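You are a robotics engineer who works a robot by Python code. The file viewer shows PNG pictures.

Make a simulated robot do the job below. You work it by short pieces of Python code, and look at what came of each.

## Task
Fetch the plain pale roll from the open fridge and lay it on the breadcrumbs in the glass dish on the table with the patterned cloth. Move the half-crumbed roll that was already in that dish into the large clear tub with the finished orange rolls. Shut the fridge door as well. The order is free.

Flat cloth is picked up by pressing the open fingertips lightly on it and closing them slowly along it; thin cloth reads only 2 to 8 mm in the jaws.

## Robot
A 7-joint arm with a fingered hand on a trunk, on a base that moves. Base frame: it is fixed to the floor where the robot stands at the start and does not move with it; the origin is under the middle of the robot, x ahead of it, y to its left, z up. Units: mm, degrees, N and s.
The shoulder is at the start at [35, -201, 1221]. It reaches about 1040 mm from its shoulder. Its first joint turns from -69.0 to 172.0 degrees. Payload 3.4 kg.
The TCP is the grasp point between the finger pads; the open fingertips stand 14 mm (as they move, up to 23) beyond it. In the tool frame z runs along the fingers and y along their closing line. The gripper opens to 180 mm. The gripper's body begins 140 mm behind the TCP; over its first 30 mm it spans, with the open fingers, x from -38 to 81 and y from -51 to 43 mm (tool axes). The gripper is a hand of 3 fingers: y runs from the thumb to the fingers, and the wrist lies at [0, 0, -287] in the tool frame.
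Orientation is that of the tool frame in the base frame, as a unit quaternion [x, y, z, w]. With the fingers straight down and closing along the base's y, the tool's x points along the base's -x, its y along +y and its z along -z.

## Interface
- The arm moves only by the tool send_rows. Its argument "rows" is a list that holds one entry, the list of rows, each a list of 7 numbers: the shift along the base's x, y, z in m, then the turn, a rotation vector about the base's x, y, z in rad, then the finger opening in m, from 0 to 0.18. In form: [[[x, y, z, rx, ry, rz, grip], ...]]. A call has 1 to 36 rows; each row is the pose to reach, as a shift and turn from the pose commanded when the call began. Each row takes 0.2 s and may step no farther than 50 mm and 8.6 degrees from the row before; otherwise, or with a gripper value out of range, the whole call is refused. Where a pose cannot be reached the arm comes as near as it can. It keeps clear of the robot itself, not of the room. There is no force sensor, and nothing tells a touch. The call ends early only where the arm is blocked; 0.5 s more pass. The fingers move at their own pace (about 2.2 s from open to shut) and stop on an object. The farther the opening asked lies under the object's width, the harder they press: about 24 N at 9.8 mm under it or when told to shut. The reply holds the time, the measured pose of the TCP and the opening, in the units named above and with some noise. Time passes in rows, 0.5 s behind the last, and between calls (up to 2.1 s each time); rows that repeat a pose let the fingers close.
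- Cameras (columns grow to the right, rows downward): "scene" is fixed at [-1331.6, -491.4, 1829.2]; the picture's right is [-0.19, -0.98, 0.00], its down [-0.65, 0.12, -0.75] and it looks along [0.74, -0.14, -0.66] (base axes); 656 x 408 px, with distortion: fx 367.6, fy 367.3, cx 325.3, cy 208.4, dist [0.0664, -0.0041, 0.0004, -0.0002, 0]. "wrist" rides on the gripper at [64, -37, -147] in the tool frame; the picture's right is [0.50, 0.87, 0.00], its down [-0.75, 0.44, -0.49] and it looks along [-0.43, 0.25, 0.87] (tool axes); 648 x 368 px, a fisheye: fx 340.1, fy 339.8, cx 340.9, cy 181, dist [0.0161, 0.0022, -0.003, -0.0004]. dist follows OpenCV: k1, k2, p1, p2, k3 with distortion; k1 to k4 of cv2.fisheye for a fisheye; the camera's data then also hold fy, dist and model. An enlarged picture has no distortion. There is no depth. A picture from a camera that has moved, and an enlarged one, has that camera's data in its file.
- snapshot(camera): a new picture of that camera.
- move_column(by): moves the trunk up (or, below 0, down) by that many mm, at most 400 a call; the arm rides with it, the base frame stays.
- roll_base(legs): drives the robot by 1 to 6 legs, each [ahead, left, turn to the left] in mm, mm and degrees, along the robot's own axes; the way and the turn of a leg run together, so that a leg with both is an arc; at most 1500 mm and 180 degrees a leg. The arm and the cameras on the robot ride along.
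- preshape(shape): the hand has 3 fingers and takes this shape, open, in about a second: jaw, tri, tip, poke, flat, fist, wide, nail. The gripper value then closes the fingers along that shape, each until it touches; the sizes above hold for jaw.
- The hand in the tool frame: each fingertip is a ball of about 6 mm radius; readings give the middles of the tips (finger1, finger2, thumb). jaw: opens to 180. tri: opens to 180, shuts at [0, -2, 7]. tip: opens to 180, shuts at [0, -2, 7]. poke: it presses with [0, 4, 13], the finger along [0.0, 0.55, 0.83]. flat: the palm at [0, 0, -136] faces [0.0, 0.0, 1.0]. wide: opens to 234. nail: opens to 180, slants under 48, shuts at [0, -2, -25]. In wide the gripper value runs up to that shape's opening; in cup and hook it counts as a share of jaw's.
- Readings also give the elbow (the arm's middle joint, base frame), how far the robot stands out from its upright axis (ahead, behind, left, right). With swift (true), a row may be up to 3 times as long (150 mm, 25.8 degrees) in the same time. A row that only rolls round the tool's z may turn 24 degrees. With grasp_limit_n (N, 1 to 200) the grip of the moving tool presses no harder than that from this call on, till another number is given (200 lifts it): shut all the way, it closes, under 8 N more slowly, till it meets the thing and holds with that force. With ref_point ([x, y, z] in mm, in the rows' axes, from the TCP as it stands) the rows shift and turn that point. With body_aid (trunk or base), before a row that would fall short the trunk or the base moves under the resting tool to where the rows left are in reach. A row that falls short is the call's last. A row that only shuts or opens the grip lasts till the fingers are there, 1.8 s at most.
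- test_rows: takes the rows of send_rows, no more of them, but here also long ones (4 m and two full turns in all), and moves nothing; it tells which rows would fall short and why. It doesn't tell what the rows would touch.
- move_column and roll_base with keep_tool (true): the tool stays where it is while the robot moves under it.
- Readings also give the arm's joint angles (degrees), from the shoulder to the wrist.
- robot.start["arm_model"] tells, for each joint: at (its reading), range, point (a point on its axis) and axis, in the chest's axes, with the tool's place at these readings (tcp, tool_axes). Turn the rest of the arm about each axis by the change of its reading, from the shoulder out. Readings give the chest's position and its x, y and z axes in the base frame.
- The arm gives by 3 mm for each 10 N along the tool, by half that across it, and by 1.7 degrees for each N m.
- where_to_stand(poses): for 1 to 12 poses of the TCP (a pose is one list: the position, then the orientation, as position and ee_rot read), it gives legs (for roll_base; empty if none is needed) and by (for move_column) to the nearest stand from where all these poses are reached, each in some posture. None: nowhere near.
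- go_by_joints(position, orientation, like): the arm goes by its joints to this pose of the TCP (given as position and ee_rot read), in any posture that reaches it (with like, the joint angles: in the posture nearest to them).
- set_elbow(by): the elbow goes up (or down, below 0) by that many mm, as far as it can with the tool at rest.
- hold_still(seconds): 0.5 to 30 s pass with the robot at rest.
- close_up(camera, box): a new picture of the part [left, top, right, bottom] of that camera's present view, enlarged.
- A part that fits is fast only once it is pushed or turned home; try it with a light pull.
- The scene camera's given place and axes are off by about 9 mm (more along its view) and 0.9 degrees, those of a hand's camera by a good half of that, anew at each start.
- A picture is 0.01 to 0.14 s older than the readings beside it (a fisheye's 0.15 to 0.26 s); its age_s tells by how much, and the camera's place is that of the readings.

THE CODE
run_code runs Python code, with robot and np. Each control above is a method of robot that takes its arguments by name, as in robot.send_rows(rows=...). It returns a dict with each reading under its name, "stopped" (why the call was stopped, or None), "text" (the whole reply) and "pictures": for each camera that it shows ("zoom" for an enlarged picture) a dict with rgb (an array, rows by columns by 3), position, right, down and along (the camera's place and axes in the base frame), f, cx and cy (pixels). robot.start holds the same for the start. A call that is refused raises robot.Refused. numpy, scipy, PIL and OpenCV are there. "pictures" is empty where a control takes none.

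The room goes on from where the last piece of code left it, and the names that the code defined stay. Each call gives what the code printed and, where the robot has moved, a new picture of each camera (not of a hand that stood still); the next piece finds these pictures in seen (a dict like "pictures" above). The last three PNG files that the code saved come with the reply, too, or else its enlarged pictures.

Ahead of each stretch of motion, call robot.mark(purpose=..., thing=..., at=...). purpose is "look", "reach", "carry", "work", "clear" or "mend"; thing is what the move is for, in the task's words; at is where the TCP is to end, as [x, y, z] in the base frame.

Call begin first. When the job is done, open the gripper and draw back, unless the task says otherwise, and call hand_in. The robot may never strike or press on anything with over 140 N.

Request:
begin()

```text
The code runs in /workdir/runs/start0.
t: 0.0
position: [594.9, -42.8, 752.5]
ee_rot: [0.001, 1.0, 0.002, 0.0]
grip_width: 179.7
shape: jaw
fingertips: [[83.3, 47.3, 6.9], [-82.7, 48.3, 6.8], [0.5, -96.8, 6.7]]
joint angles: [51.5, 17.3, -59.6, 90.5, 49.7, -102.5, -32.2]
elbow: [327.8, -288.9, 983.9]
trunk travel left (down, up): [-328.0, 214.0]
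robot x, y, heading: [0.2, 1.3, -0.3]
stands out: [688.0, 255.0, 235.0, 372.0]
chest position: [18.8, -2.8, 1221.4]
chest axes: [[0.9986, 0.0001, -0.0533], [0.0, 1.0, 0.0027], [0.0533, -0.0027, 0.9986]]
at 0 s; pictures: scene, wrist
```

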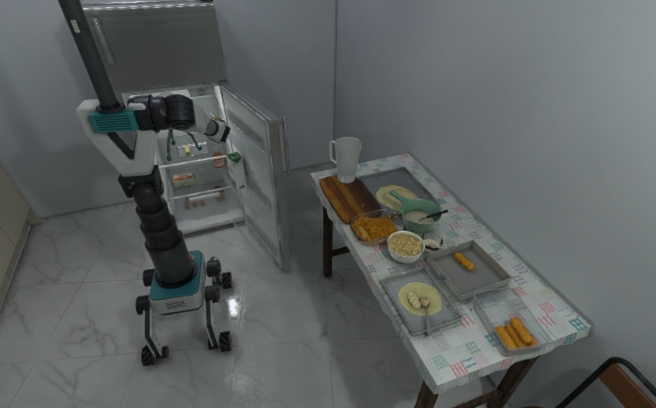

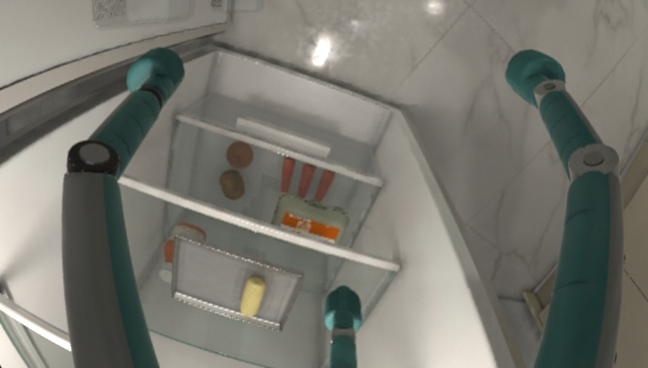

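```python
import json
print(robot.start.keys())
print(robot.start["arm_model"])
for k,v in robot.start["pictures"].items():
    print(k,{a:(b if a!='rgb' else b.shape) for a,b in v.items()})
r1=robot.close_up(camera="scene",box=[300,130,600,400])
r2=robot.close_up(camera="scene",box=[120,60,320,290])
r3=robot.close_up(camera="scene",box=[335,190,445,270])
print(r1['text'])
print({a:(b if a!='rgb' else b.shape) for a,b in r1['pictures']['zoom'].items()})
```

```text
dict_keys(['stopped', 'text', 't', 'position', 'ee_rot', 'grip_width', 'shape', 'fingertips', 'joint angles', 'elbow', 'trunk travel left (down, up)', 'robot x, y, heading', 'stands out', 'chest position', 'chest axes', 'pictures', 'arm_model'])
{'at': [51.5, 17.31, -59.61, 90.49, 49.72, -102.46, -32.25], 'range': [[-66.0, 170.0], [-23.0, 147.0], [-147.0, 147.0], [2.0, 144.0], [-164.0, 164.0], [-115.0, 115.0], [-172.0, 172.0]], 'point': [[15.8, -122.8, 0.8], [15.8, -197.7, 1.0], [102.3, -232.2, -67.2], [320.6, -286.4, -218.9], [402.6, -201.8, -210.4], [581.5, -37.6, -149.0], [584.6, -37.8, -203.9]], 'axis': [[-0.0001, -1.0, 0.0027], [-0.6199, -0.002, -0.7847], [0.7491, -0.2992, -0.591], [0.4165, -0.481, 0.7715], [0.5087, 0.8266, 0.2408], [0.8441, -0.5339, 0.0494], [0.0556, -0.0045, -0.9984]], 'slides': [False, False, False, False, False, False, False], 'tcp': [597.5, -38.9, -435.7], 'tool_axes': [[-0.9985, 0.0003, -0.0556], [0.0006, 1.0, -0.0045], [0.0556, -0.0045, -0.9984]]}
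scene {'position': array([-1331.6,  -491.4,  1829.2]), 'right': array([-0.1891, -0.9819,  0.    ]), 'down': array([-0.6472,  0.1247, -0.7521]), 'along': array([ 0.7385, -0.1423, -0.6591]), 'f': 367.6, 'cx': 325.3, 'cy': 208.4, 'fy': 367.3, 'dist': array([ 0.0664, -0.0041,  0.0004, -0.0002,  0.    ]), 'model': 'radial', 'age_s': 0.038, 'rgb': (408, 656, 3)}
wrist {'position': array([531.5, -81.1, 899.6]), 'right': array([-5.004e-01,  8.658e-01,  2.000e-04]), 'down': array([0.7534, 0.4353, 0.4927]), 'along': array([ 0.4266,  0.2468, -0.8702]), 'f': 340.1, 'cx': 340.9, 'cy': 181.0, 'fy': 339.8, 'dist': array([ 0.0161,  0.0022, -0.003 , -0.0004]), 'model': 'fisheye', 'age_s': 0.195, 'rgb': (368, 648, 3)}
1.54 times; it has an f, cx and cy of its own
{'position': array([-1331.6,  -491.4,  1829.2]), 'right': array([-0.1891, -0.9819,  0.    ]), 'down': array([-0.6472,  0.1247, -0.7521]), 'along': array([ 0.7385, -0.1423, -0.6591]), 'f': 567.6, 'cx': 148.5, 'cy': 120.7, 'age_s': 0.038, 'rgb': (412, 656, 3)}
at 0 s; pictures: 002_zoom.png, 003_zoom.png, 004_zoom.png
```

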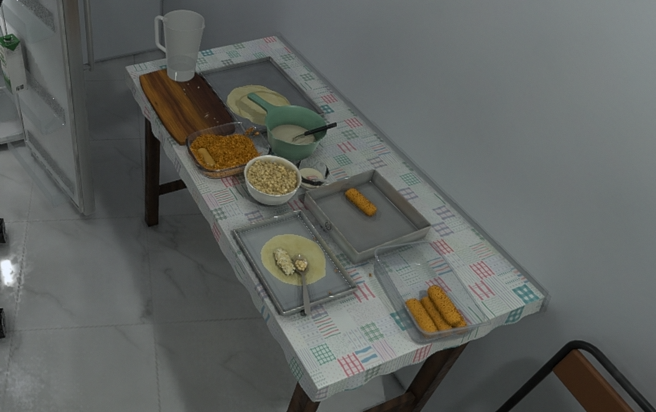

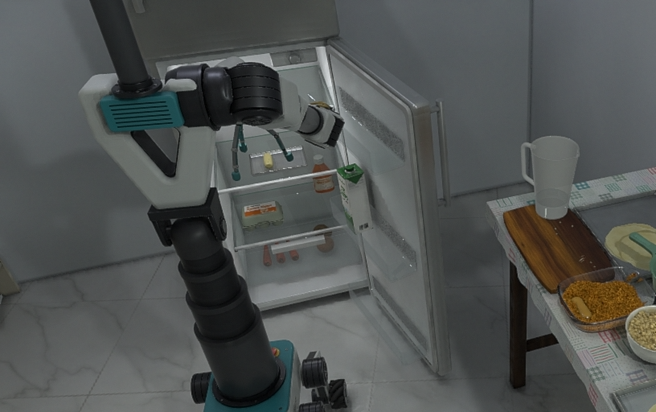

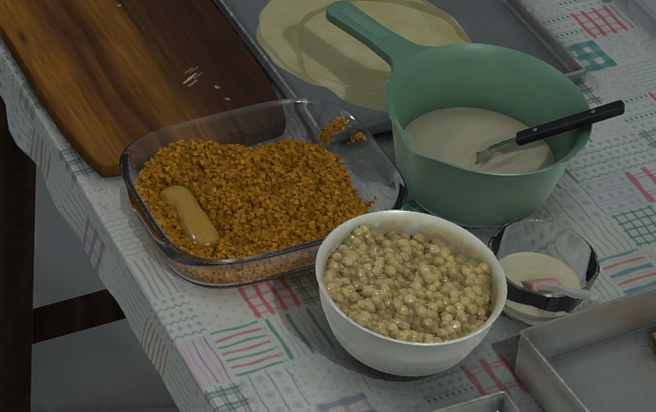

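```python
import cv2
from PIL import Image
from scipy.spatial.transform import Rotation as Rot
def ray(c,u,v):
    f=c['f'];fy=c.get('fy',f)
    K=np.array([[f,0,c['cx']],[0,fy,c['cy']],[0,0,1.]])
    p=np.array([[[u,v]]],float)
    m=c.get('model')
    if m=='fisheye': q=cv2.fisheye.undistortPoints(p,K,np.array(c['dist'],float))[0,0]
    elif m=='radial': q=cv2.undistortPoints(p,K,np.array(c['dist'],float))[0,0]
    else: q=np.array([(u-c['cx'])/f,(v-c['cy'])/fy])
    d=q[0]*np.array(c['right'])+q[1]*np.array(c['down'])+np.array(c['along'])
    return np.array(c['position'],float),d/np.linalg.norm(d)
def atz(c,u,v,z):
    o,d=ray(c,u,v); return o+d*(z-o[2])/d[2]
def atplane(c,u,v,p0,n):
    o,d=ray(c,u,v); n=np.array(n,float); return o+d*((np.array(p0)-o)@n)/(d@n)
def tri(*obs):
    A=np.zeros((3,3));b=np.zeros(3);R=[]
    for c,u,v in obs:
        o,d=ray(c,u,v);M=np.eye(3)-np.outer(d,d);A+=M;b+=M@o;R.append((o,M))
    p=np.linalg.solve(A,b)
    return p,[round(float(np.linalg.norm(M@(p-o))),1) for o,M in R]
def proj(c,P):
    P=np.atleast_2d(np.array(P,float))-np.array(c['position'])
    X=np.stack([P@np.array(c['right']),P@np.array(c['down']),P@np.array(c['along'])],1)
    f=c['f'];fy=c.get('fy',f)
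    K=np.array([[f,0,c['cx']],[0,fy,c['cy']],[0,0,1.]])
    m=c.get('model')
    if m=='fisheye':
        r=np.hypot(X[:,0],X[:,1]);th=np.arctan2(r,X[:,2]);k=c['dist']
        td=th*(1+k[0]*th**2+k[1]*th**4+k[2]*th**6+k[3]*th**8)
        return np.stack([c['cx']+f*td*X[:,0]/np.maximum(r,1e-9),c['cy']+fy*td*X[:,1]/np.maximum(r,1e-9)],1)
    D=np.array(c['dist'],float) if m=='radial' else np.zeros(5)
    return cv2.projectPoints(X.reshape(-1,1,3),np.zeros(3),np.zeros(3),K,D)[0][:,0]
def zoom(cam,box):
    return robot.close_up(camera=cam,box=box)['pictures']['zoom']
np.set_printoptions(precision=1,suppress=True)
S0=robot.start['pictures']['scene'];W0=robot.start['pictures']['wrist']
zs1=zoom('scene',[150,110,260,180])
zs2=zoom('scene',[150,165,290,250])
zw1=zoom('wrist',[140,190,420,360])
```

```text
at 0 s; pictures: 005_zoom.png, 006_zoom.png, 007_zoom.png
```

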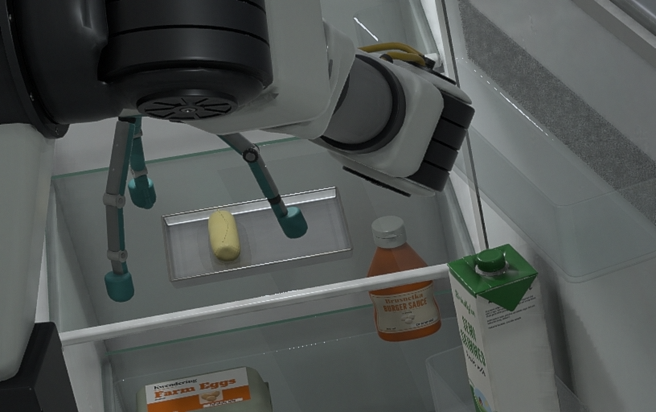

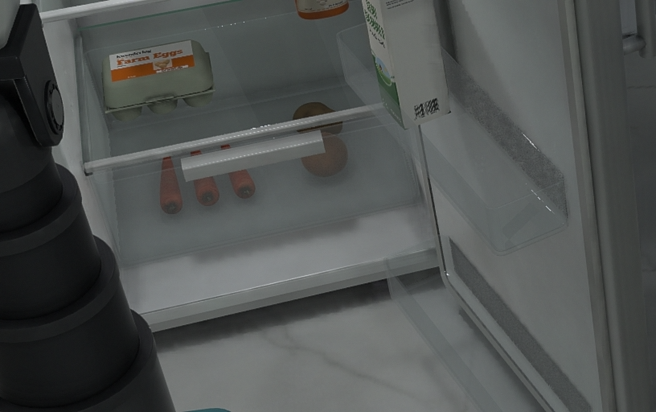

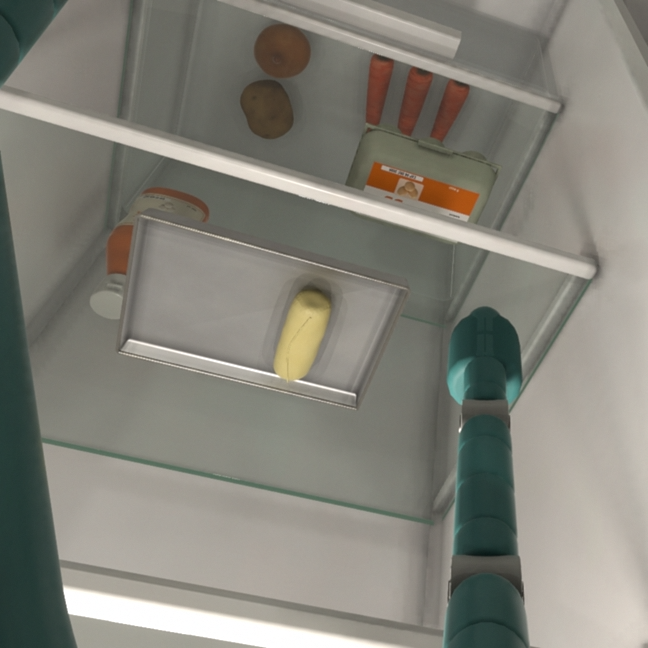

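```python
for n,a,b in [('tray BL',(163,215),(358,407)),('tray BR',(337,187),(118,351)),('tray FR',(353,250),(139,213)),('tray FL',(171,281),(408,288)),('roll',(224,235),(302,333)),('roll front',(227,256),(314,292)),('roll back',(220,213),(290,376)),('shelf front L',(60,340),(594,268)),('cap',(388,226),(106,304))]:
    print(n,*tri((zs1,*a),(zw1,*b)))
print('lower shelf L',*tri((zs2,87,169),(zw1,560,106)))
print('onion',*tri((zs2,322,155),(zw1,282,50)))
zs3=zoom('scene',[200,70,310,290])
zs4=zoom('scene',[60,0,260,130])
zw2=zoom('wrist',[0,0,330,200])
```

```text
tray BL [1450.5  210.8  226.1] [13.2, 13.2]
tray BR [1108.1 -110.5  469. ] [33.9, 33.9]
tray FR [ 972.6 -138.1  448.9] [27.6, 27.6]
tray FL [1047.4  117.9  362.3] [4.8, 4.8]
roll [1248.1   71.1  301. ] [10.9, 10.9]
roll front [1123.6   46.6  344.4] [11.2, 11.2]
roll back [1450.3  112.6  217.3] [11.4, 11.4]
shelf front L [850.2 213.5 436.5] [20.9, 20.9]
cap [1201.9 -150.4  354.2] [37.4, 37.4]
lower shelf L [848.2 216.6 154.2] [9.1, 9.1]
onion [1047.4 -116.3  -19.8] [20.3, 20.3]
at 0 s; pictures: 008_zoom.png, 009_zoom.png, 010_zoom.png
```

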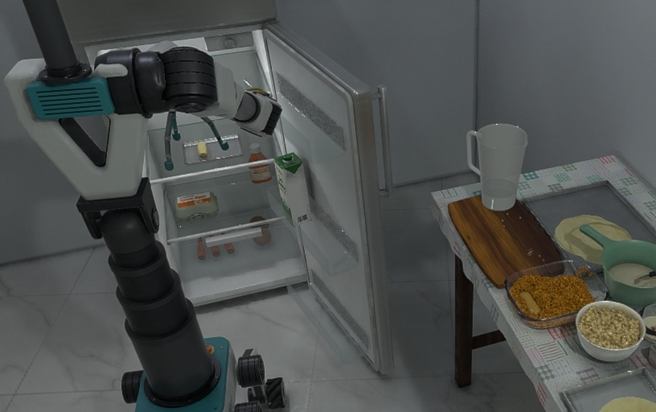

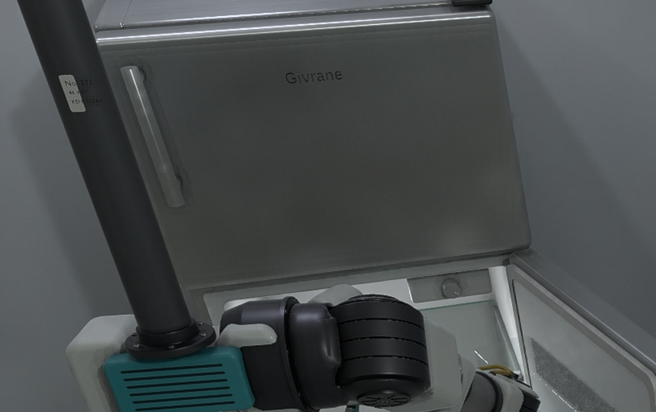

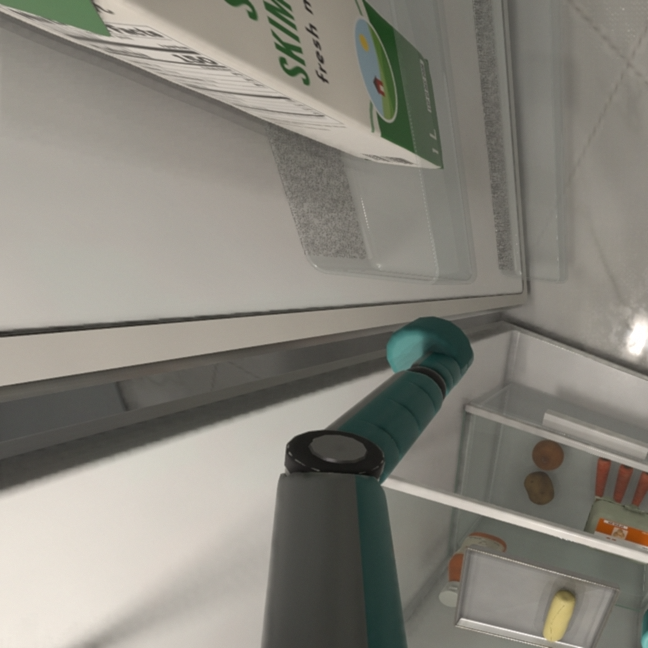

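```python
def tips(r):
    R=Rot.from_quat(r['ee_rot']).as_matrix()
    return np.array(r['position'])+np.array(r['fingertips'])@R.T
T=tips(robot.start);print(T)
print(proj(zs1,T))
print(proj(W0,T))
def save(c,name,pts=None,scale=1):
    im=c['rgb'].copy()
    if scale!=1: im=cv2.resize(im,None,fx=scale,fy=scale,interpolation=cv2.INTER_CUBIC)
    if pts is not None:
        for p in proj(c,pts):
            cv2.circle(im,(int(round((p[0]+.5)*scale-.5)),int(round((p[1]+.5)*scale-.5))),3,(255,0,0),-1)
    Image.fromarray(im).save(name)
save(zs1,'a.png',T,2)
save(S0,'b.png',None,2.4)
save(W0,'c.png',T,2.4)
```

```text
[[ 511.7    4.7  745.8]
 [ 677.7    5.4  745.9]
 [ 594.2 -139.6  745.4]]
[[125.  234.8]
 [144.3 145. ]
 [291.3 174.3]]
[[513.4  71.7]
 [343.4 289.9]
 [172.2  69.7]]
at 0 s; pictures: a.png, b.png, c.png
```

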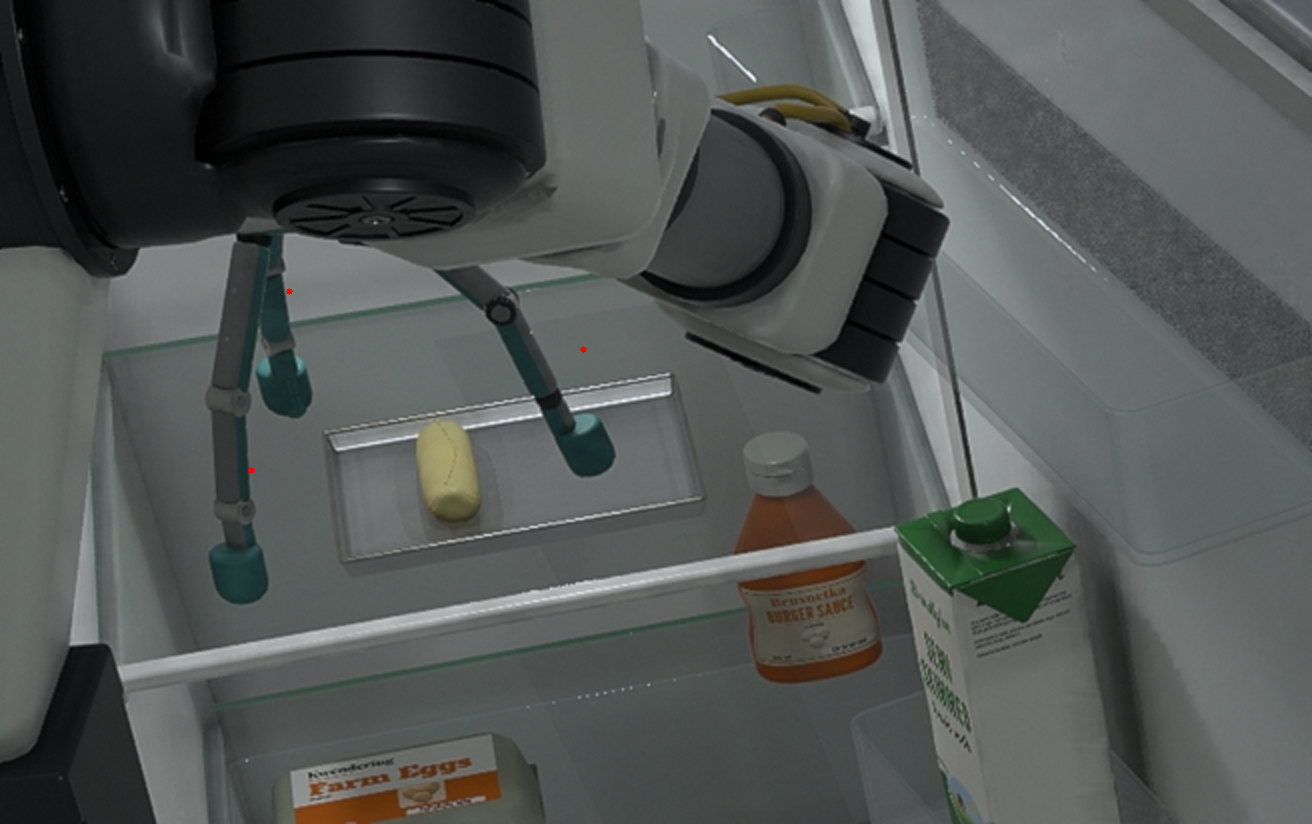

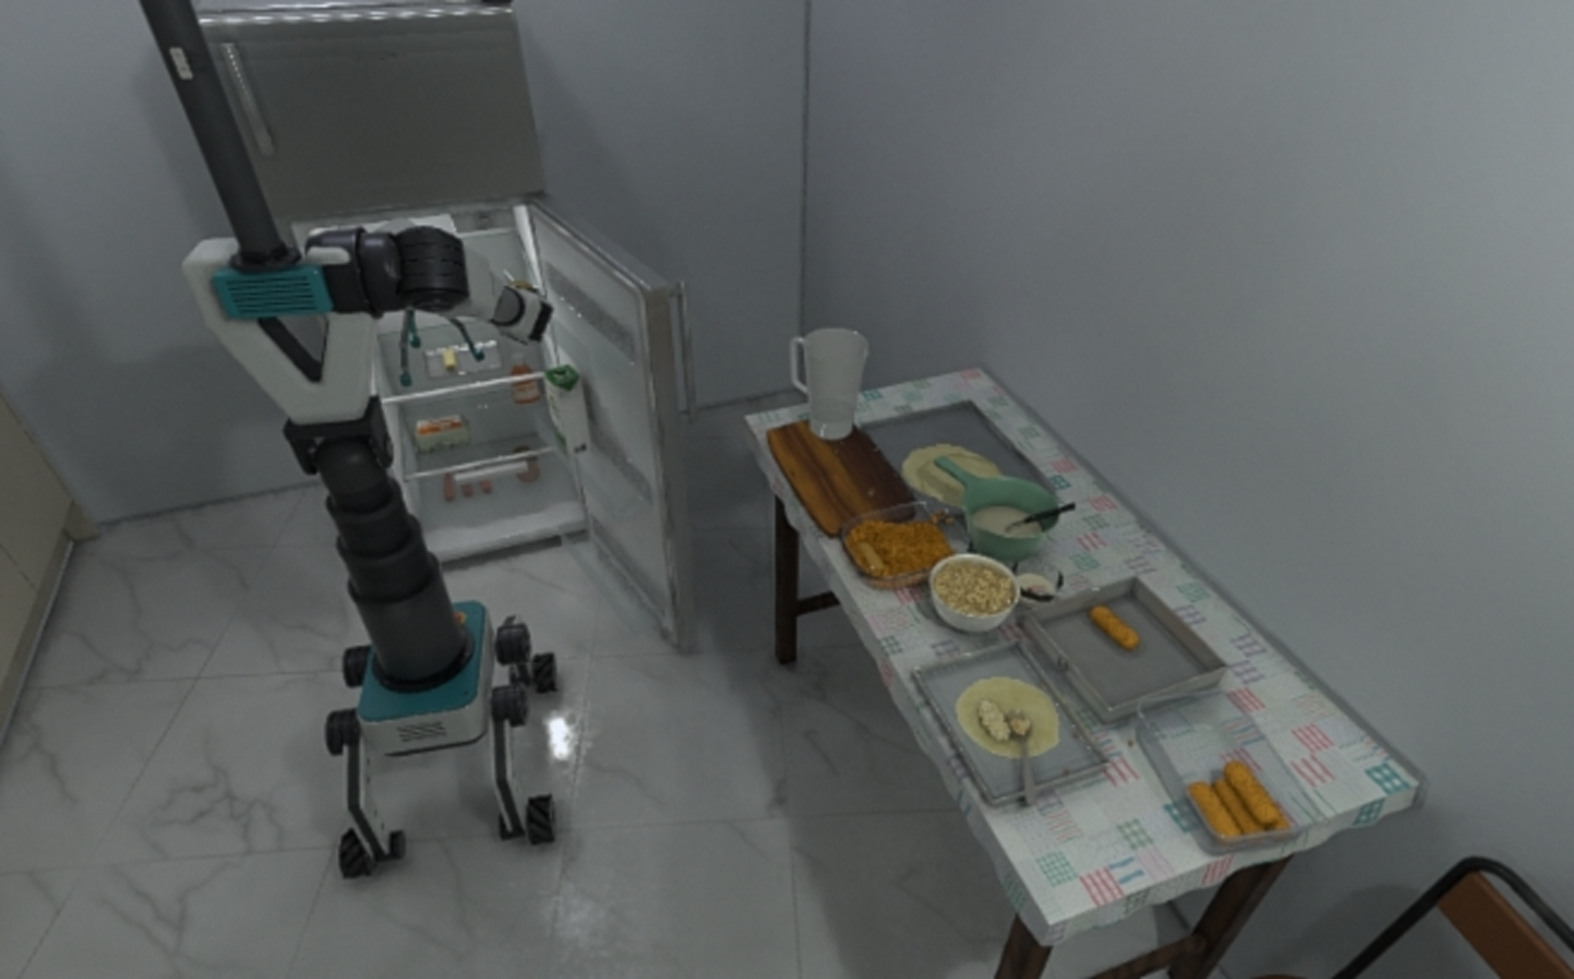

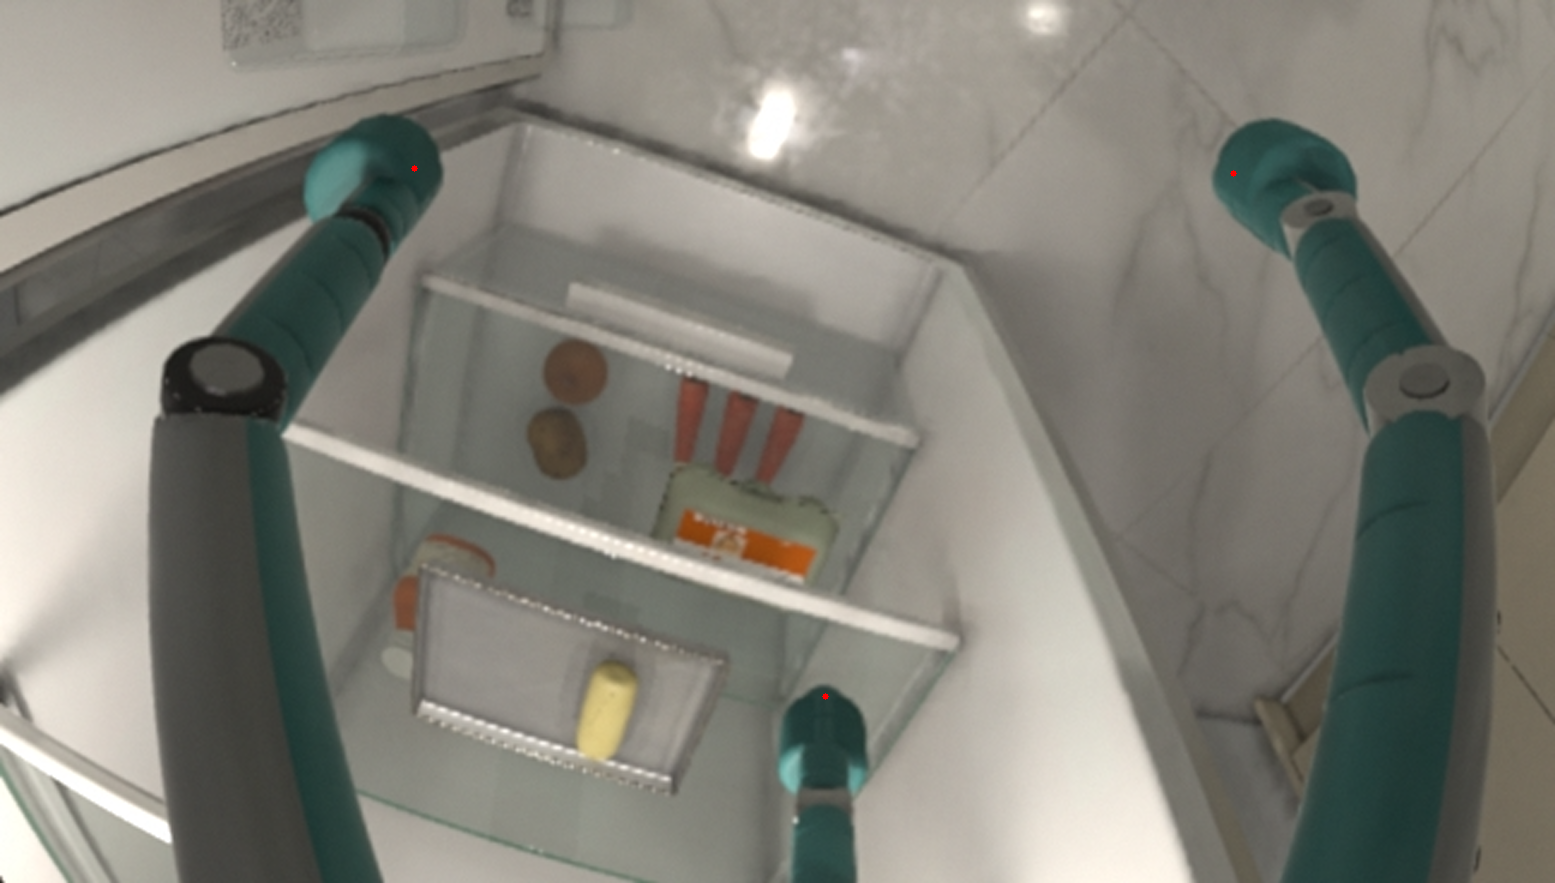

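```python
from scipy.optimize import least_squares
def adj(c,rv,dp=(0,0,0)):
    R=Rot.from_rotvec(rv).as_matrix();d=dict(c)
    for k in('right','down','along'): d[k]=R@np.array(c[k])
    d['position']=np.array(c['position'])+np.array(dp);return d
def px(u,v,s): return ((u+.5)/s-.5,(v+.5)/s-.5)
pairs={'pad1':((zs1,119.5,286),(W0,*px(1285,180,2.4))),'pad2':((zs1,142.5,192.5),(W0,*px(823,745,2.4))),'pad3':((zs1,293,222.5),(W0,*px(373,178,2.4))),
'BL':((zs1,162,215),(zw1,358,408)),'BR':((zs1,337,186.5),(zw1,118,351)),'FR':((zs1,353,250),(zw1,139,212)),'FL':((zs1,171,281),(zw1,408,288)),
'roll':((zs1,224,235),(zw1,302,333)),'shelfL':((zs1,56,341),(zw1,594,268)),'cap':((zs1,388,226),(zw1,106,304)),'lowL':((zs2,87,169),(zw1,560,106)),'onion':((zs2,322,155),(zw1,282,50)),
'backL':((zs1,52,177),(zw1,432,521))}
names=list(pairs)
Rt=Rot.from_quat(robot.start['ee_rot']).as_matrix()
padc=np.array(robot.start['position'])+np.array([[90,52,-2],[-90,52,-2],[0.5,-105,-2]])@Rt.T
def res(x):
    P=x[12:].reshape(-1,3);r=[]
    for n,p in zip(names,P):
        (c1,u1,v1),(c2,u2,v2)=pairs[n]
        s=4 if n.startswith('pad') else 2
        r+=list((proj(adj(c1,x[:3],x[3:6]),p)[0]-[u1,v1])/s)
        r+=list((proj(adj(c2,x[6:9],x[9:12]),p)[0]-[u2,v2])/s)
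    r+=list(((P[:3]-padc)/4).ravel())
    z=P[3:7,2];r+=list((z-z.mean())/1)
    r.append((P[8,2]-P[12,2])/3);r.append((P[8,2]-z.mean()+15)/6)
    r.append((P[8,0]-P[10,0])/5);r.append((P[8,1]-P[10,1])/5)
    r+=list(x[:3]/0.012)+list(x[3:6]/7)+list(x[6:9]/0.006)+list(x[9:12]/3)
    return np.array(r)
x0=np.r_[np.zeros(12),padc.ravel(),np.array([atz(*pairs[n][1],500) for n in names[3:]]).ravel()]
sol=least_squares(res,x0,x_scale=np.r_[[.01]*3,[5]*3,[.01]*3,[5]*3,[10]*(len(x0)-12)])
print(sol.cost,np.degrees(sol.x[:3]),sol.x[3:6],np.degrees(sol.x[6:9]),sol.x[9:12])
for n,p in zip(names,sol.x[12:].reshape(-1,3)):print(n,p)
SC=sol.x[:6].copy()
def sc(c): return adj(c,SC[:3],SC[3:6])
S=sc(S0)
for n,u,v in [('wall/floor L',100,525),('wall/floor R',800,392),('door tip floor',683,652),('table leg',786,662),('wheel RL',355,875),('wheel RR',540,842),('wheel FR',545,692),('cab',75,540),('cab2',0,740),('fr base R',586,540),('fr base L',445,567)]:
    print(n,atz(S,*px(u,v,2.4),0))
```

```text
7.141259429421917 [-0.2 -1.4 -0.1] [-0.  -0.7  1.7] [-0.1  0.3 -0. ] [-0.4 -0.9 -1.2]
pad1 [506.    8.3 755.5]
pad2 [684.8   8.4 754.3]
pad3 [ 594.1 -144.3  755.2]
BL [1011.5   76.1  547.6]
BR [1041.4 -119.   547.5]
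FR [ 893.5 -143.4  547.4]
FL [865.1  50.2 547.4]
roll [936.5  -2.4 558. ]
shelfL [790.2 167.7 532.5]
cap [1129.1 -157.   443. ]
lowL [791.  170.2 278.3]
onion [ 968.7 -127.6  122.3]
backL [1157.6  223.1  533.1]
wall/floor L [1111.4 1145.4    0. ]
wall/floor R [ 1446.  -1100.2     0. ]
door tip floor [ 253.7 -527.9    0. ]
table leg [ 166.6 -792.3   -0. ]
wheel RL [-214.5  211.8   -0. ]
wheel RR [-220.7 -165.6    0. ]
wheel FR [ 191.3 -168.9    0. ]
cab [1051.3 1188.7    0. ]
cab2 [ 314.3 1070.5    0. ]
fr base R [ 756.  -283.5    0. ]
fr base L [716.6 123.9   0. ]
at 0 s; pictures: none, as the robot has not moved
```

```python
W=adj(W0,sol.x[6:9],sol.x[9:12]); ZW1=adj(zw1,sol.x[6:9],sol.x[9:12])
a=atz(W,*px(290,432,2.4),533);b=atz(W,*px(955,640,2.4),533);print(a,b,np.degrees(np.arctan2(*(b-a)[[0,1]])))
fa=np.radians(8.7);FD=np.array([np.cos(fa),np.sin(fa),0]);FLt=np.array([-np.sin(fa),np.cos(fa),0])
p0=np.array([790,168,533.])
for u,v in[(0,722),(160,825)]: print('upper',atplane(W,*px(u,v,2.4),p0,FD))
for u,v in[(70,600),(300,632),(70,570),(440,620)]: print('upper z',atplane(ZW1,u,v,p0,FD))
print('scene upper R',atplane(sc(zs1),436,60,p0,FD))
print('scene mid R',atplane(sc(zs1),449,270,p0,FD))
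zw3=zoom('wrist',[0,240,200,368])
zs5=zoom('scene',[170,75,240,125])
zs6=zoom('scene',[158,135,208,168])
```

```text
[ 861.9 -251.4  533. ] [791.6 166.1 533. ] -9.56570615304592
upper [ 855.6 -260.6  782.5]
upper [ 842.5 -175.2  785.8]
upper z [827.2 -75.  787.3]
upper z [815.    4.8 785.2]
upper z [827.9 -79.4 778.8]
upper z [806.7  58.7 773.6]
scene upper R [ 858.2 -277.7  784.7]
scene mid R [ 853.7 -248.5  532.4]
at 0 s; pictures: 011_zoom.png, 012_zoom.png, 013_zoom.png
```

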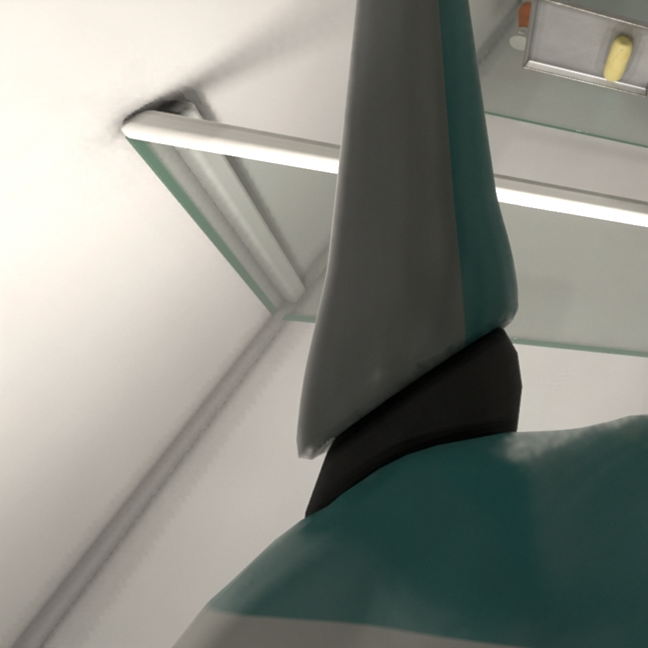

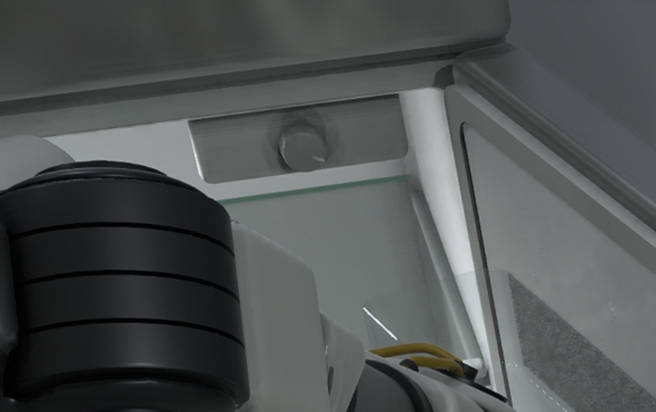

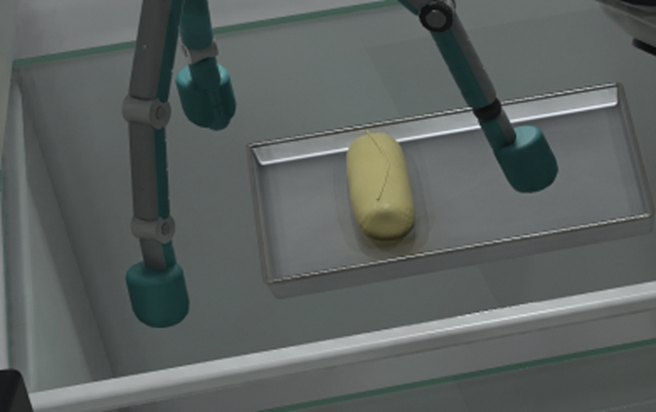

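```python
Z3=sc(zs3)
def vert(c,u,v,xy):
    o,d=ray(c,u,v);t=((np.array(xy[:2])-o[:2])@d[:2])/(d[:2]@d[:2]);return o+t*d
for zz in (0,30,50):
    tipb=atz(Z3,385,372,zz);print(zz,'door tip bottom',tipb,'top',vert(Z3,365,93,tipb), 'hinge bottom',atz(Z3,308,283,zz))
leg=atz(S,*px(786,662,2.4),0)
for zz in (700,750,800):
    print(zz,[atz(S,*px(u,v,2.4),zz) for u,v in[(746,416),(980,368),(1420,785),(1050,928)]])
zd=zoom('scene',[342,203,408,252])
zt=zoom('scene',[465,280,560,365])
zdoor=zoom('scene',[210,70,310,190])
```

```text
0 door tip bottom [ 272.8 -539.6    0. ] top [ 271.8 -563.1 1044. ] hinge bottom [ 790.6 -290.5    0. ]
30 door tip bottom [ 246.5 -538.8   30. ] top [ 245.5 -562.  1056.9] hinge bottom [ 755.8 -293.8   30. ]
50 door tip bottom [ 229.  -538.3   50. ] top [ 228.  -561.2 1065.5] hinge bottom [ 732.7 -296.    50. ]
700 [array([ 310.3, -727.4,  700. ]), array([  402.7, -1318.1,   700. ]), array([ -783.9, -1510.1,   700. ]), array([-882.6, -919.2,  700. ])]
750 [array([ 237.7, -717. ,  750. ]), array([  326. , -1281.6,   750. ]), array([ -808.1, -1465.1,   750. ]), array([-902.5, -900.3,  750. ])]
800 [array([ 165.1, -706.6,  800. ]), array([  249.3, -1245.1,   800. ]), array([ -832.4, -1420.1,   800. ]), array([-922.3, -881.5,  800. ])]
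at 0 s; pictures: 014_zoom.png, 015_zoom.png, 016_zoom.png
```

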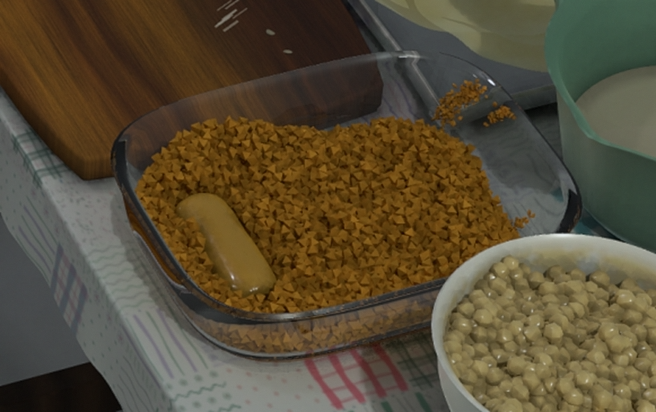

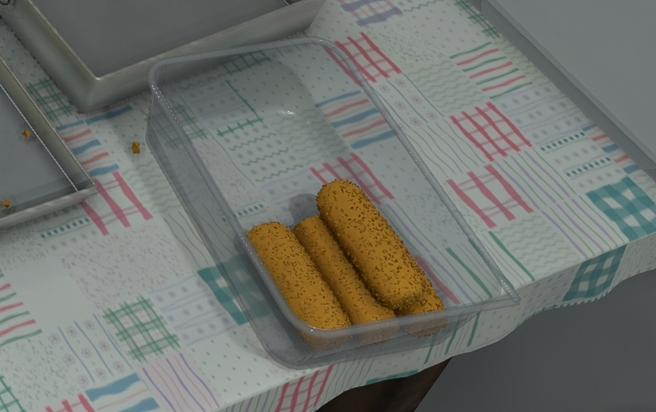

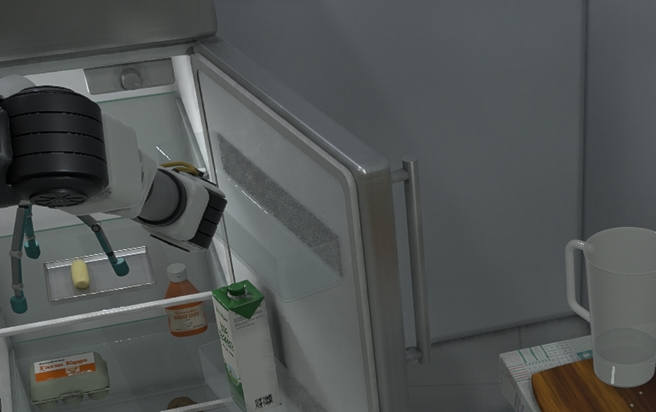

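```python
from scipy.spatial.transform import Slerp
from scipy.interpolate import PchipInterpolator
last=robot.start
def show(r):
    for k in ['stopped','t','position','ee_rot','grip_width','fingertips','joint angles','elbow','robot x, y, heading','stands out','trunk travel left (down, up)']:
        print(k,':',r.get(k))
def cur(): return np.array(last['position'],float),Rot.from_quat(last['ee_rot'])
U=np.array([.5,np.sqrt(3)/2,0]);Wv=np.array([-np.sqrt(3)/2,.5,0])
def tilted(yaw,a):
    # finger2 on top/far side, thumb & finger1 pinch sideways; a = tilt from vertical toward heading yaw
    y=np.radians(yaw);a=np.radians(a)
    F=np.array([np.cos(y),np.sin(y),0]);L=np.array([-np.sin(y),np.cos(y),0]);Z=np.array([0,0,1.])
    z=F*np.sin(a)-Z*np.cos(a);w=F*np.cos(a)+Z*np.sin(a)
    return Rot.from_matrix(np.stack([L,w,z],1)@np.stack([U,Wv,[0,0,1]],1).T)
def mkrows(wps,g0=None,step=35,ang=6.5,ease=True,start=None):
    # wps: list of (pos,Rot,grip mm); smooth path through them
    p0,R0=cur() if start is None else start
    g0=last['grip_width'] if g0 is None else g0
    P=[p0]+[np.array(w[0],float) for w in wps];Rs=[R0]+[w[1] for w in wps];G=[g0]+[w[2] for w in wps]
    d=[max(np.linalg.norm(P[i+1]-P[i])/step,np.degrees((Rs[i+1]*Rs[i].inv()).magnitude())/ang,0.3) for i in range(len(wps))]
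    s=np.r_[0,np.cumsum(d)]
    fp=PchipInterpolator(s,np.array(P)) if len(P)>2 else (lambda t:P[0]+(P[1]-P[0])*t/s[-1])
    sl=Slerp(s,Rot.concatenate(Rs))
    n=int(np.ceil(s[-1]))+(1 if ease else 0)
    v=np.ones(n)
    if ease and n>2: v[0]=.6;v[-1]=.4
    ts=np.minimum(np.cumsum(v)/v.sum()*s[-1],s[-1])
    rows=[]
    for t in ts:
        rows.append([*((fp(t)-p0)/1000),*((sl(t)*R0.inv()).as_rotvec()),float(np.clip(np.interp(t,s,G),0,180))/1000])
    return [[float(x) for x in r] for r in rows]
def go(wps,g0=None,step=35,ang=6.5,extra=None,**kw):
    global last
    rows=mkrows(wps,g0,step,ang)
    if extra: rows+=[rows[-1][:6]+[g/1000] for g in extra]
    last=robot.send_rows(rows=[rows],**kw);show(last);return last
def test(wps,**kw):
    r=robot.test_rows(rows=[mkrows(wps,**kw)]);print(r['text'])
RG=tilted(9,52)
test([([690,-40,632],RG,95)])
print(len(mkrows([([690,-40,632],RG,95)])))
print(robot.where_to_stand(poses=[[948,0,566,*RG.as_quat().tolist()]])['text'])
```

```text
every row is in reach
fingertips at the last pose, as now bent (base frame): [[653.0, 39.0, 590.0], [753.0, -29.0, 704.0], [678.0, -125.0, 591.0]]
10
legs: []
by: -300.0
at 0 s; pictures: scene, wrist
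```

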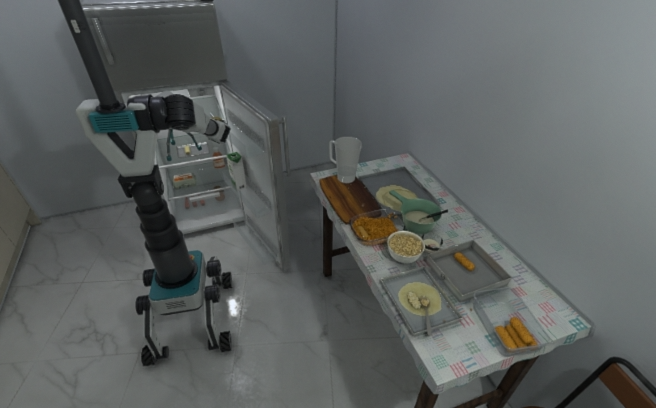

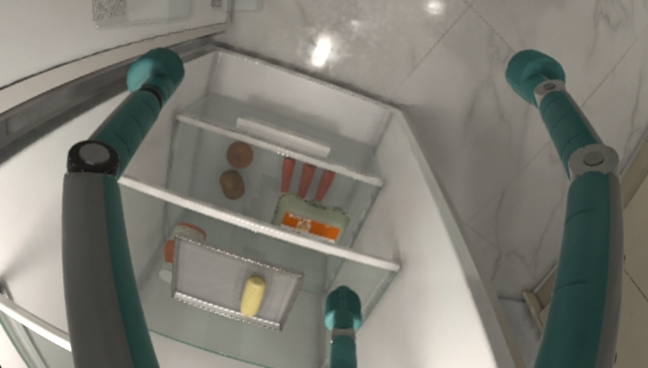

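```python
robot.mark(purpose="reach",thing="plain pale roll",at=[948,0,566])
r=go([([690,-40,632],RG,95)])
```

```text
stopped : None
t : 3.5
position : [689.3, -38.5, 633.6]
ee_rot : [0.165, 0.884, 0.143, 0.413]
grip_width : 94.2
fingertips : [[45.9, 26.8, 6.4], [-46.3, 27.4, 6.8], [-0.1, -53.9, 7.3]]
joint angles : [23.4, 17.0, -56.8, 77.1, -20.3, -42.3, 4.9]
elbow : [184.0, -288.8, 880.4]
robot x, y, heading : [0.2, 1.3, -0.3]
stands out : [737.0, 255.0, 235.0, 376.0]
trunk travel left (down, up) : [-328.0, 214.0]
at 4 s; pictures: scene, wrist
```

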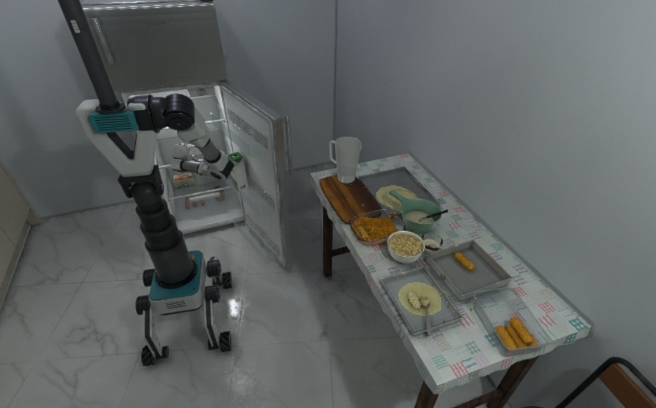

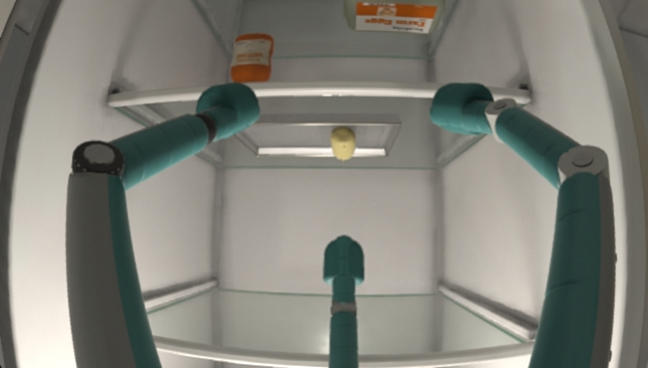

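```python
W1=seen['wrist'];S1=seen['scene'];r1=last
zw4=zoom('wrist',[240,90,420,190])
a=cv2.resize(S0['rgb'][70:290,190:320],None,fx=4,fy=4,interpolation=cv2.INTER_CUBIC);b=cv2.resize(S1['rgb'][70:290,190:320],None,fx=4,fy=4,interpolation=cv2.INTER_CUBIC)
Image.fromarray(np.hstack([a,b])).save('a.png')
save(W1,'b.png',None,2.4)
save(zw4,'c.png',None,1.5)
def totool(P,r):
    return Rot.from_quat(r['ee_rot']).inv().apply(np.array(P)-np.array(r['position']))
p,R=cur()
print('thumb knuckle',totool(atplane(W1,97,156,p,R.apply([1,0,0])),last))
print('thumb distal joint',totool(atplane(W1,207,128,p,R.apply([1,0,0])),last))
print('thumb pad',totool(atplane(W1,228,108,p,R.apply([1,0,0])),last))
```

```text
thumb knuckle [ -0.  -83.3 -72.7]
thumb distal joint [  0.  -62.9 -26.6]
thumb pad [  0.  -62.5   0.4]
at 4 s; pictures: a.png, b.png, c.png
```

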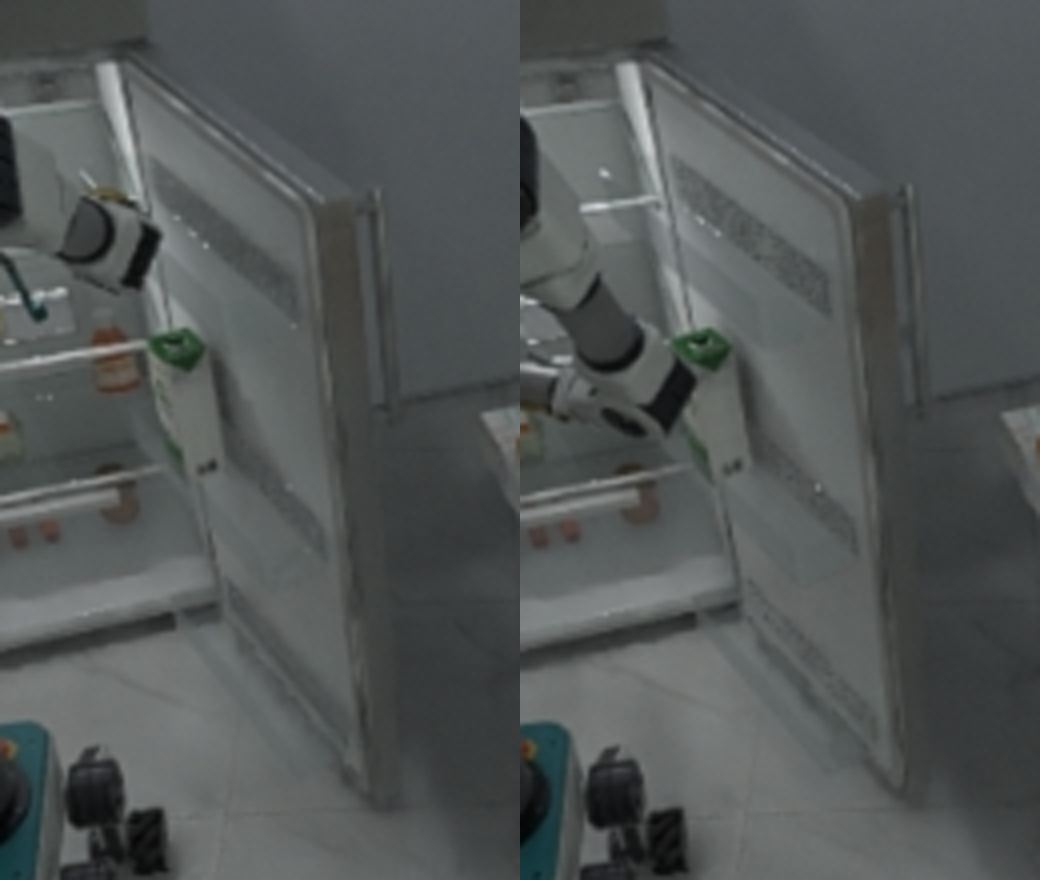

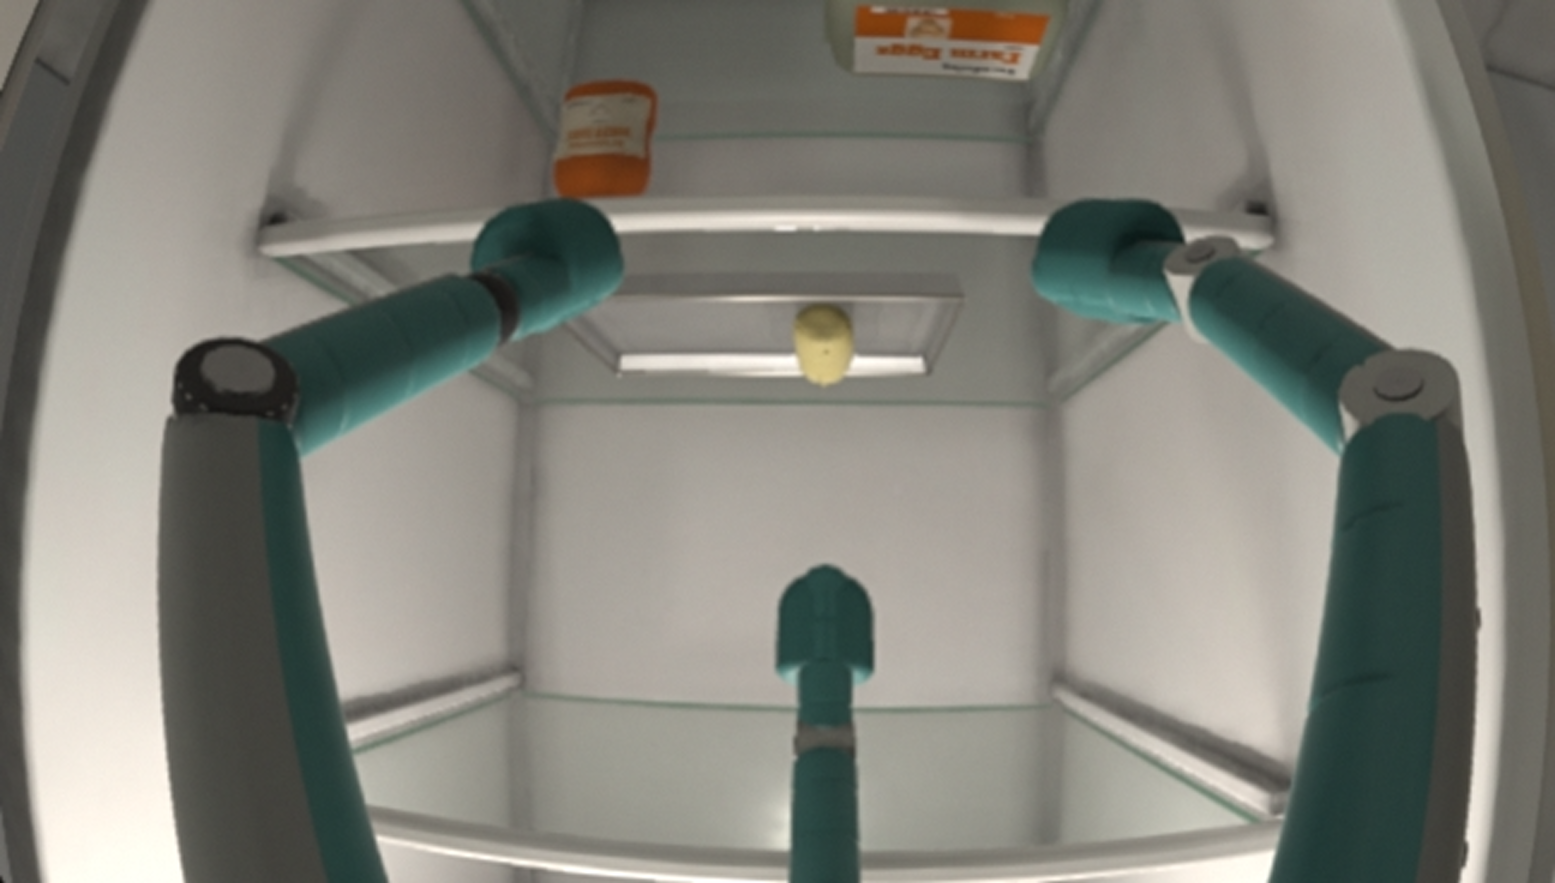

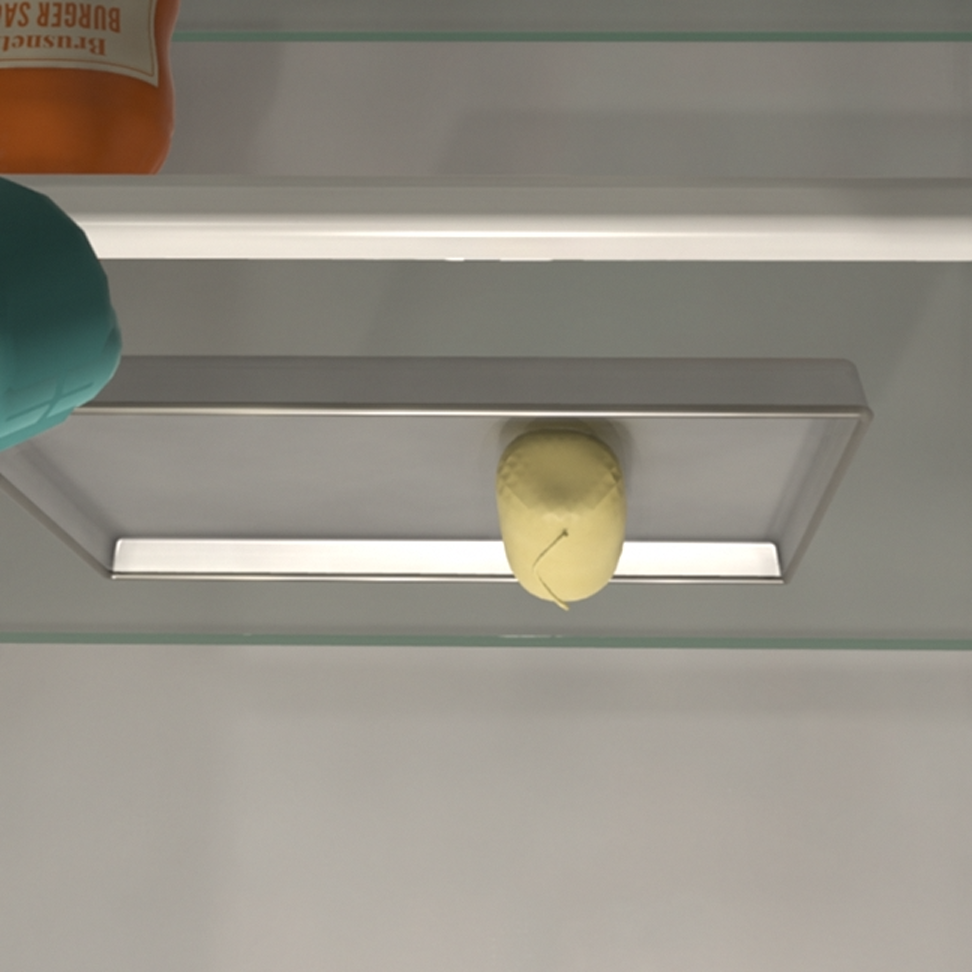

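```python
q=lambda u,v:px(u,v,1.5)
m=lambda u,v:px(u,v,2.4)
for n,a,b in [('FL',q(873,411),(408,288)),('BL',q(788,583),(358,408)),('BR',q(109,579),(118,351)),('roll',q(562,515),(302,333)),('seam',q(565,533),(311,316))]:
    print(n,*tri((zw4,*a),(zw1,*b)))
print('shelfL',*tri((W1,*m(1272,240)),(zw1,594,268)))
print('upperR',*tri((W1,*m(520,680)),(zw3,298,297)))
pl=np.array([790,168,533.])
print('upper trim', atplane(W1,*m(700,850),pl,FD), atplane(W1,*m(700,878),pl,FD))
print('mid trim', atplane(W1,*m(800,200),pl,FD), atplane(W1,*m(800,228),pl+FD*12,FD))
ZD=sc(zdoor)
# door inner top edge
for zz in (1040,1057):
    print('door top', atz(ZD,196,52,zz),atz(ZD,357,172,zz),atz(ZD,216,38,zz),atz(ZD,388,163,zz))
h=atz(ZD,196,52,1040);t=atz(ZD,357,172,1040);dd=(t-h)/np.linalg.norm(t-h);nn=np.array([dd[1],-dd[0],0]);print(dd*100,nn*100)
c1=atplane(ZD,342,280,h,nn);print('bin door side',c1,'outer',atz(ZD,283,301,c1[2]),'top door side',atplane(ZD,339,238,h,nn))
zdoor1=zoom('scene',[210,70,310,190])
```

```text
FL [870.9  55.  546.3] [2.0, 2.0]
BL [1014.2   79.5  550.3] [1.2, 1.2]
BR [1045.9 -116.7  549.6] [0.5, 0.5]
roll [953.2   2.9 549.4] [0.9, 0.9]
seam [915.5  -2.1 564. ] [0.5, 0.5]
shelfL [793.5 173.6 532.6] [1.9, 1.9]
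upperR [1226.2 -213.8  774.3] [0.5, 0.5]
upper trim [825.3 -62.7 775.1] [825.3 -62.9 786.6]
mid trim [820.  -27.9 527. ] [831.9 -26.2 533.9]
door top [ 759.2 -309.8 1040. ] [ 282.4 -533.7 1040. ] [ 814.4 -341.  1040. ] [ 301.3 -577.6 1040. ]
door top [ 714.3 -313.7 1057. ] [ 247.7 -532.8 1057. ] [ 768.2 -344.3 1057. ] [ 266.3 -575.8 1057. ]
[-90.5 -42.5   0. ] [-42.5  90.5   0. ]
bin door side [ 362.8 -495.9  827.1] outer [ 320.  -406.6  827.1] top door side [ 356.1 -499.1  902. ]
at 4 s; pictures: 023_zoom.png
```

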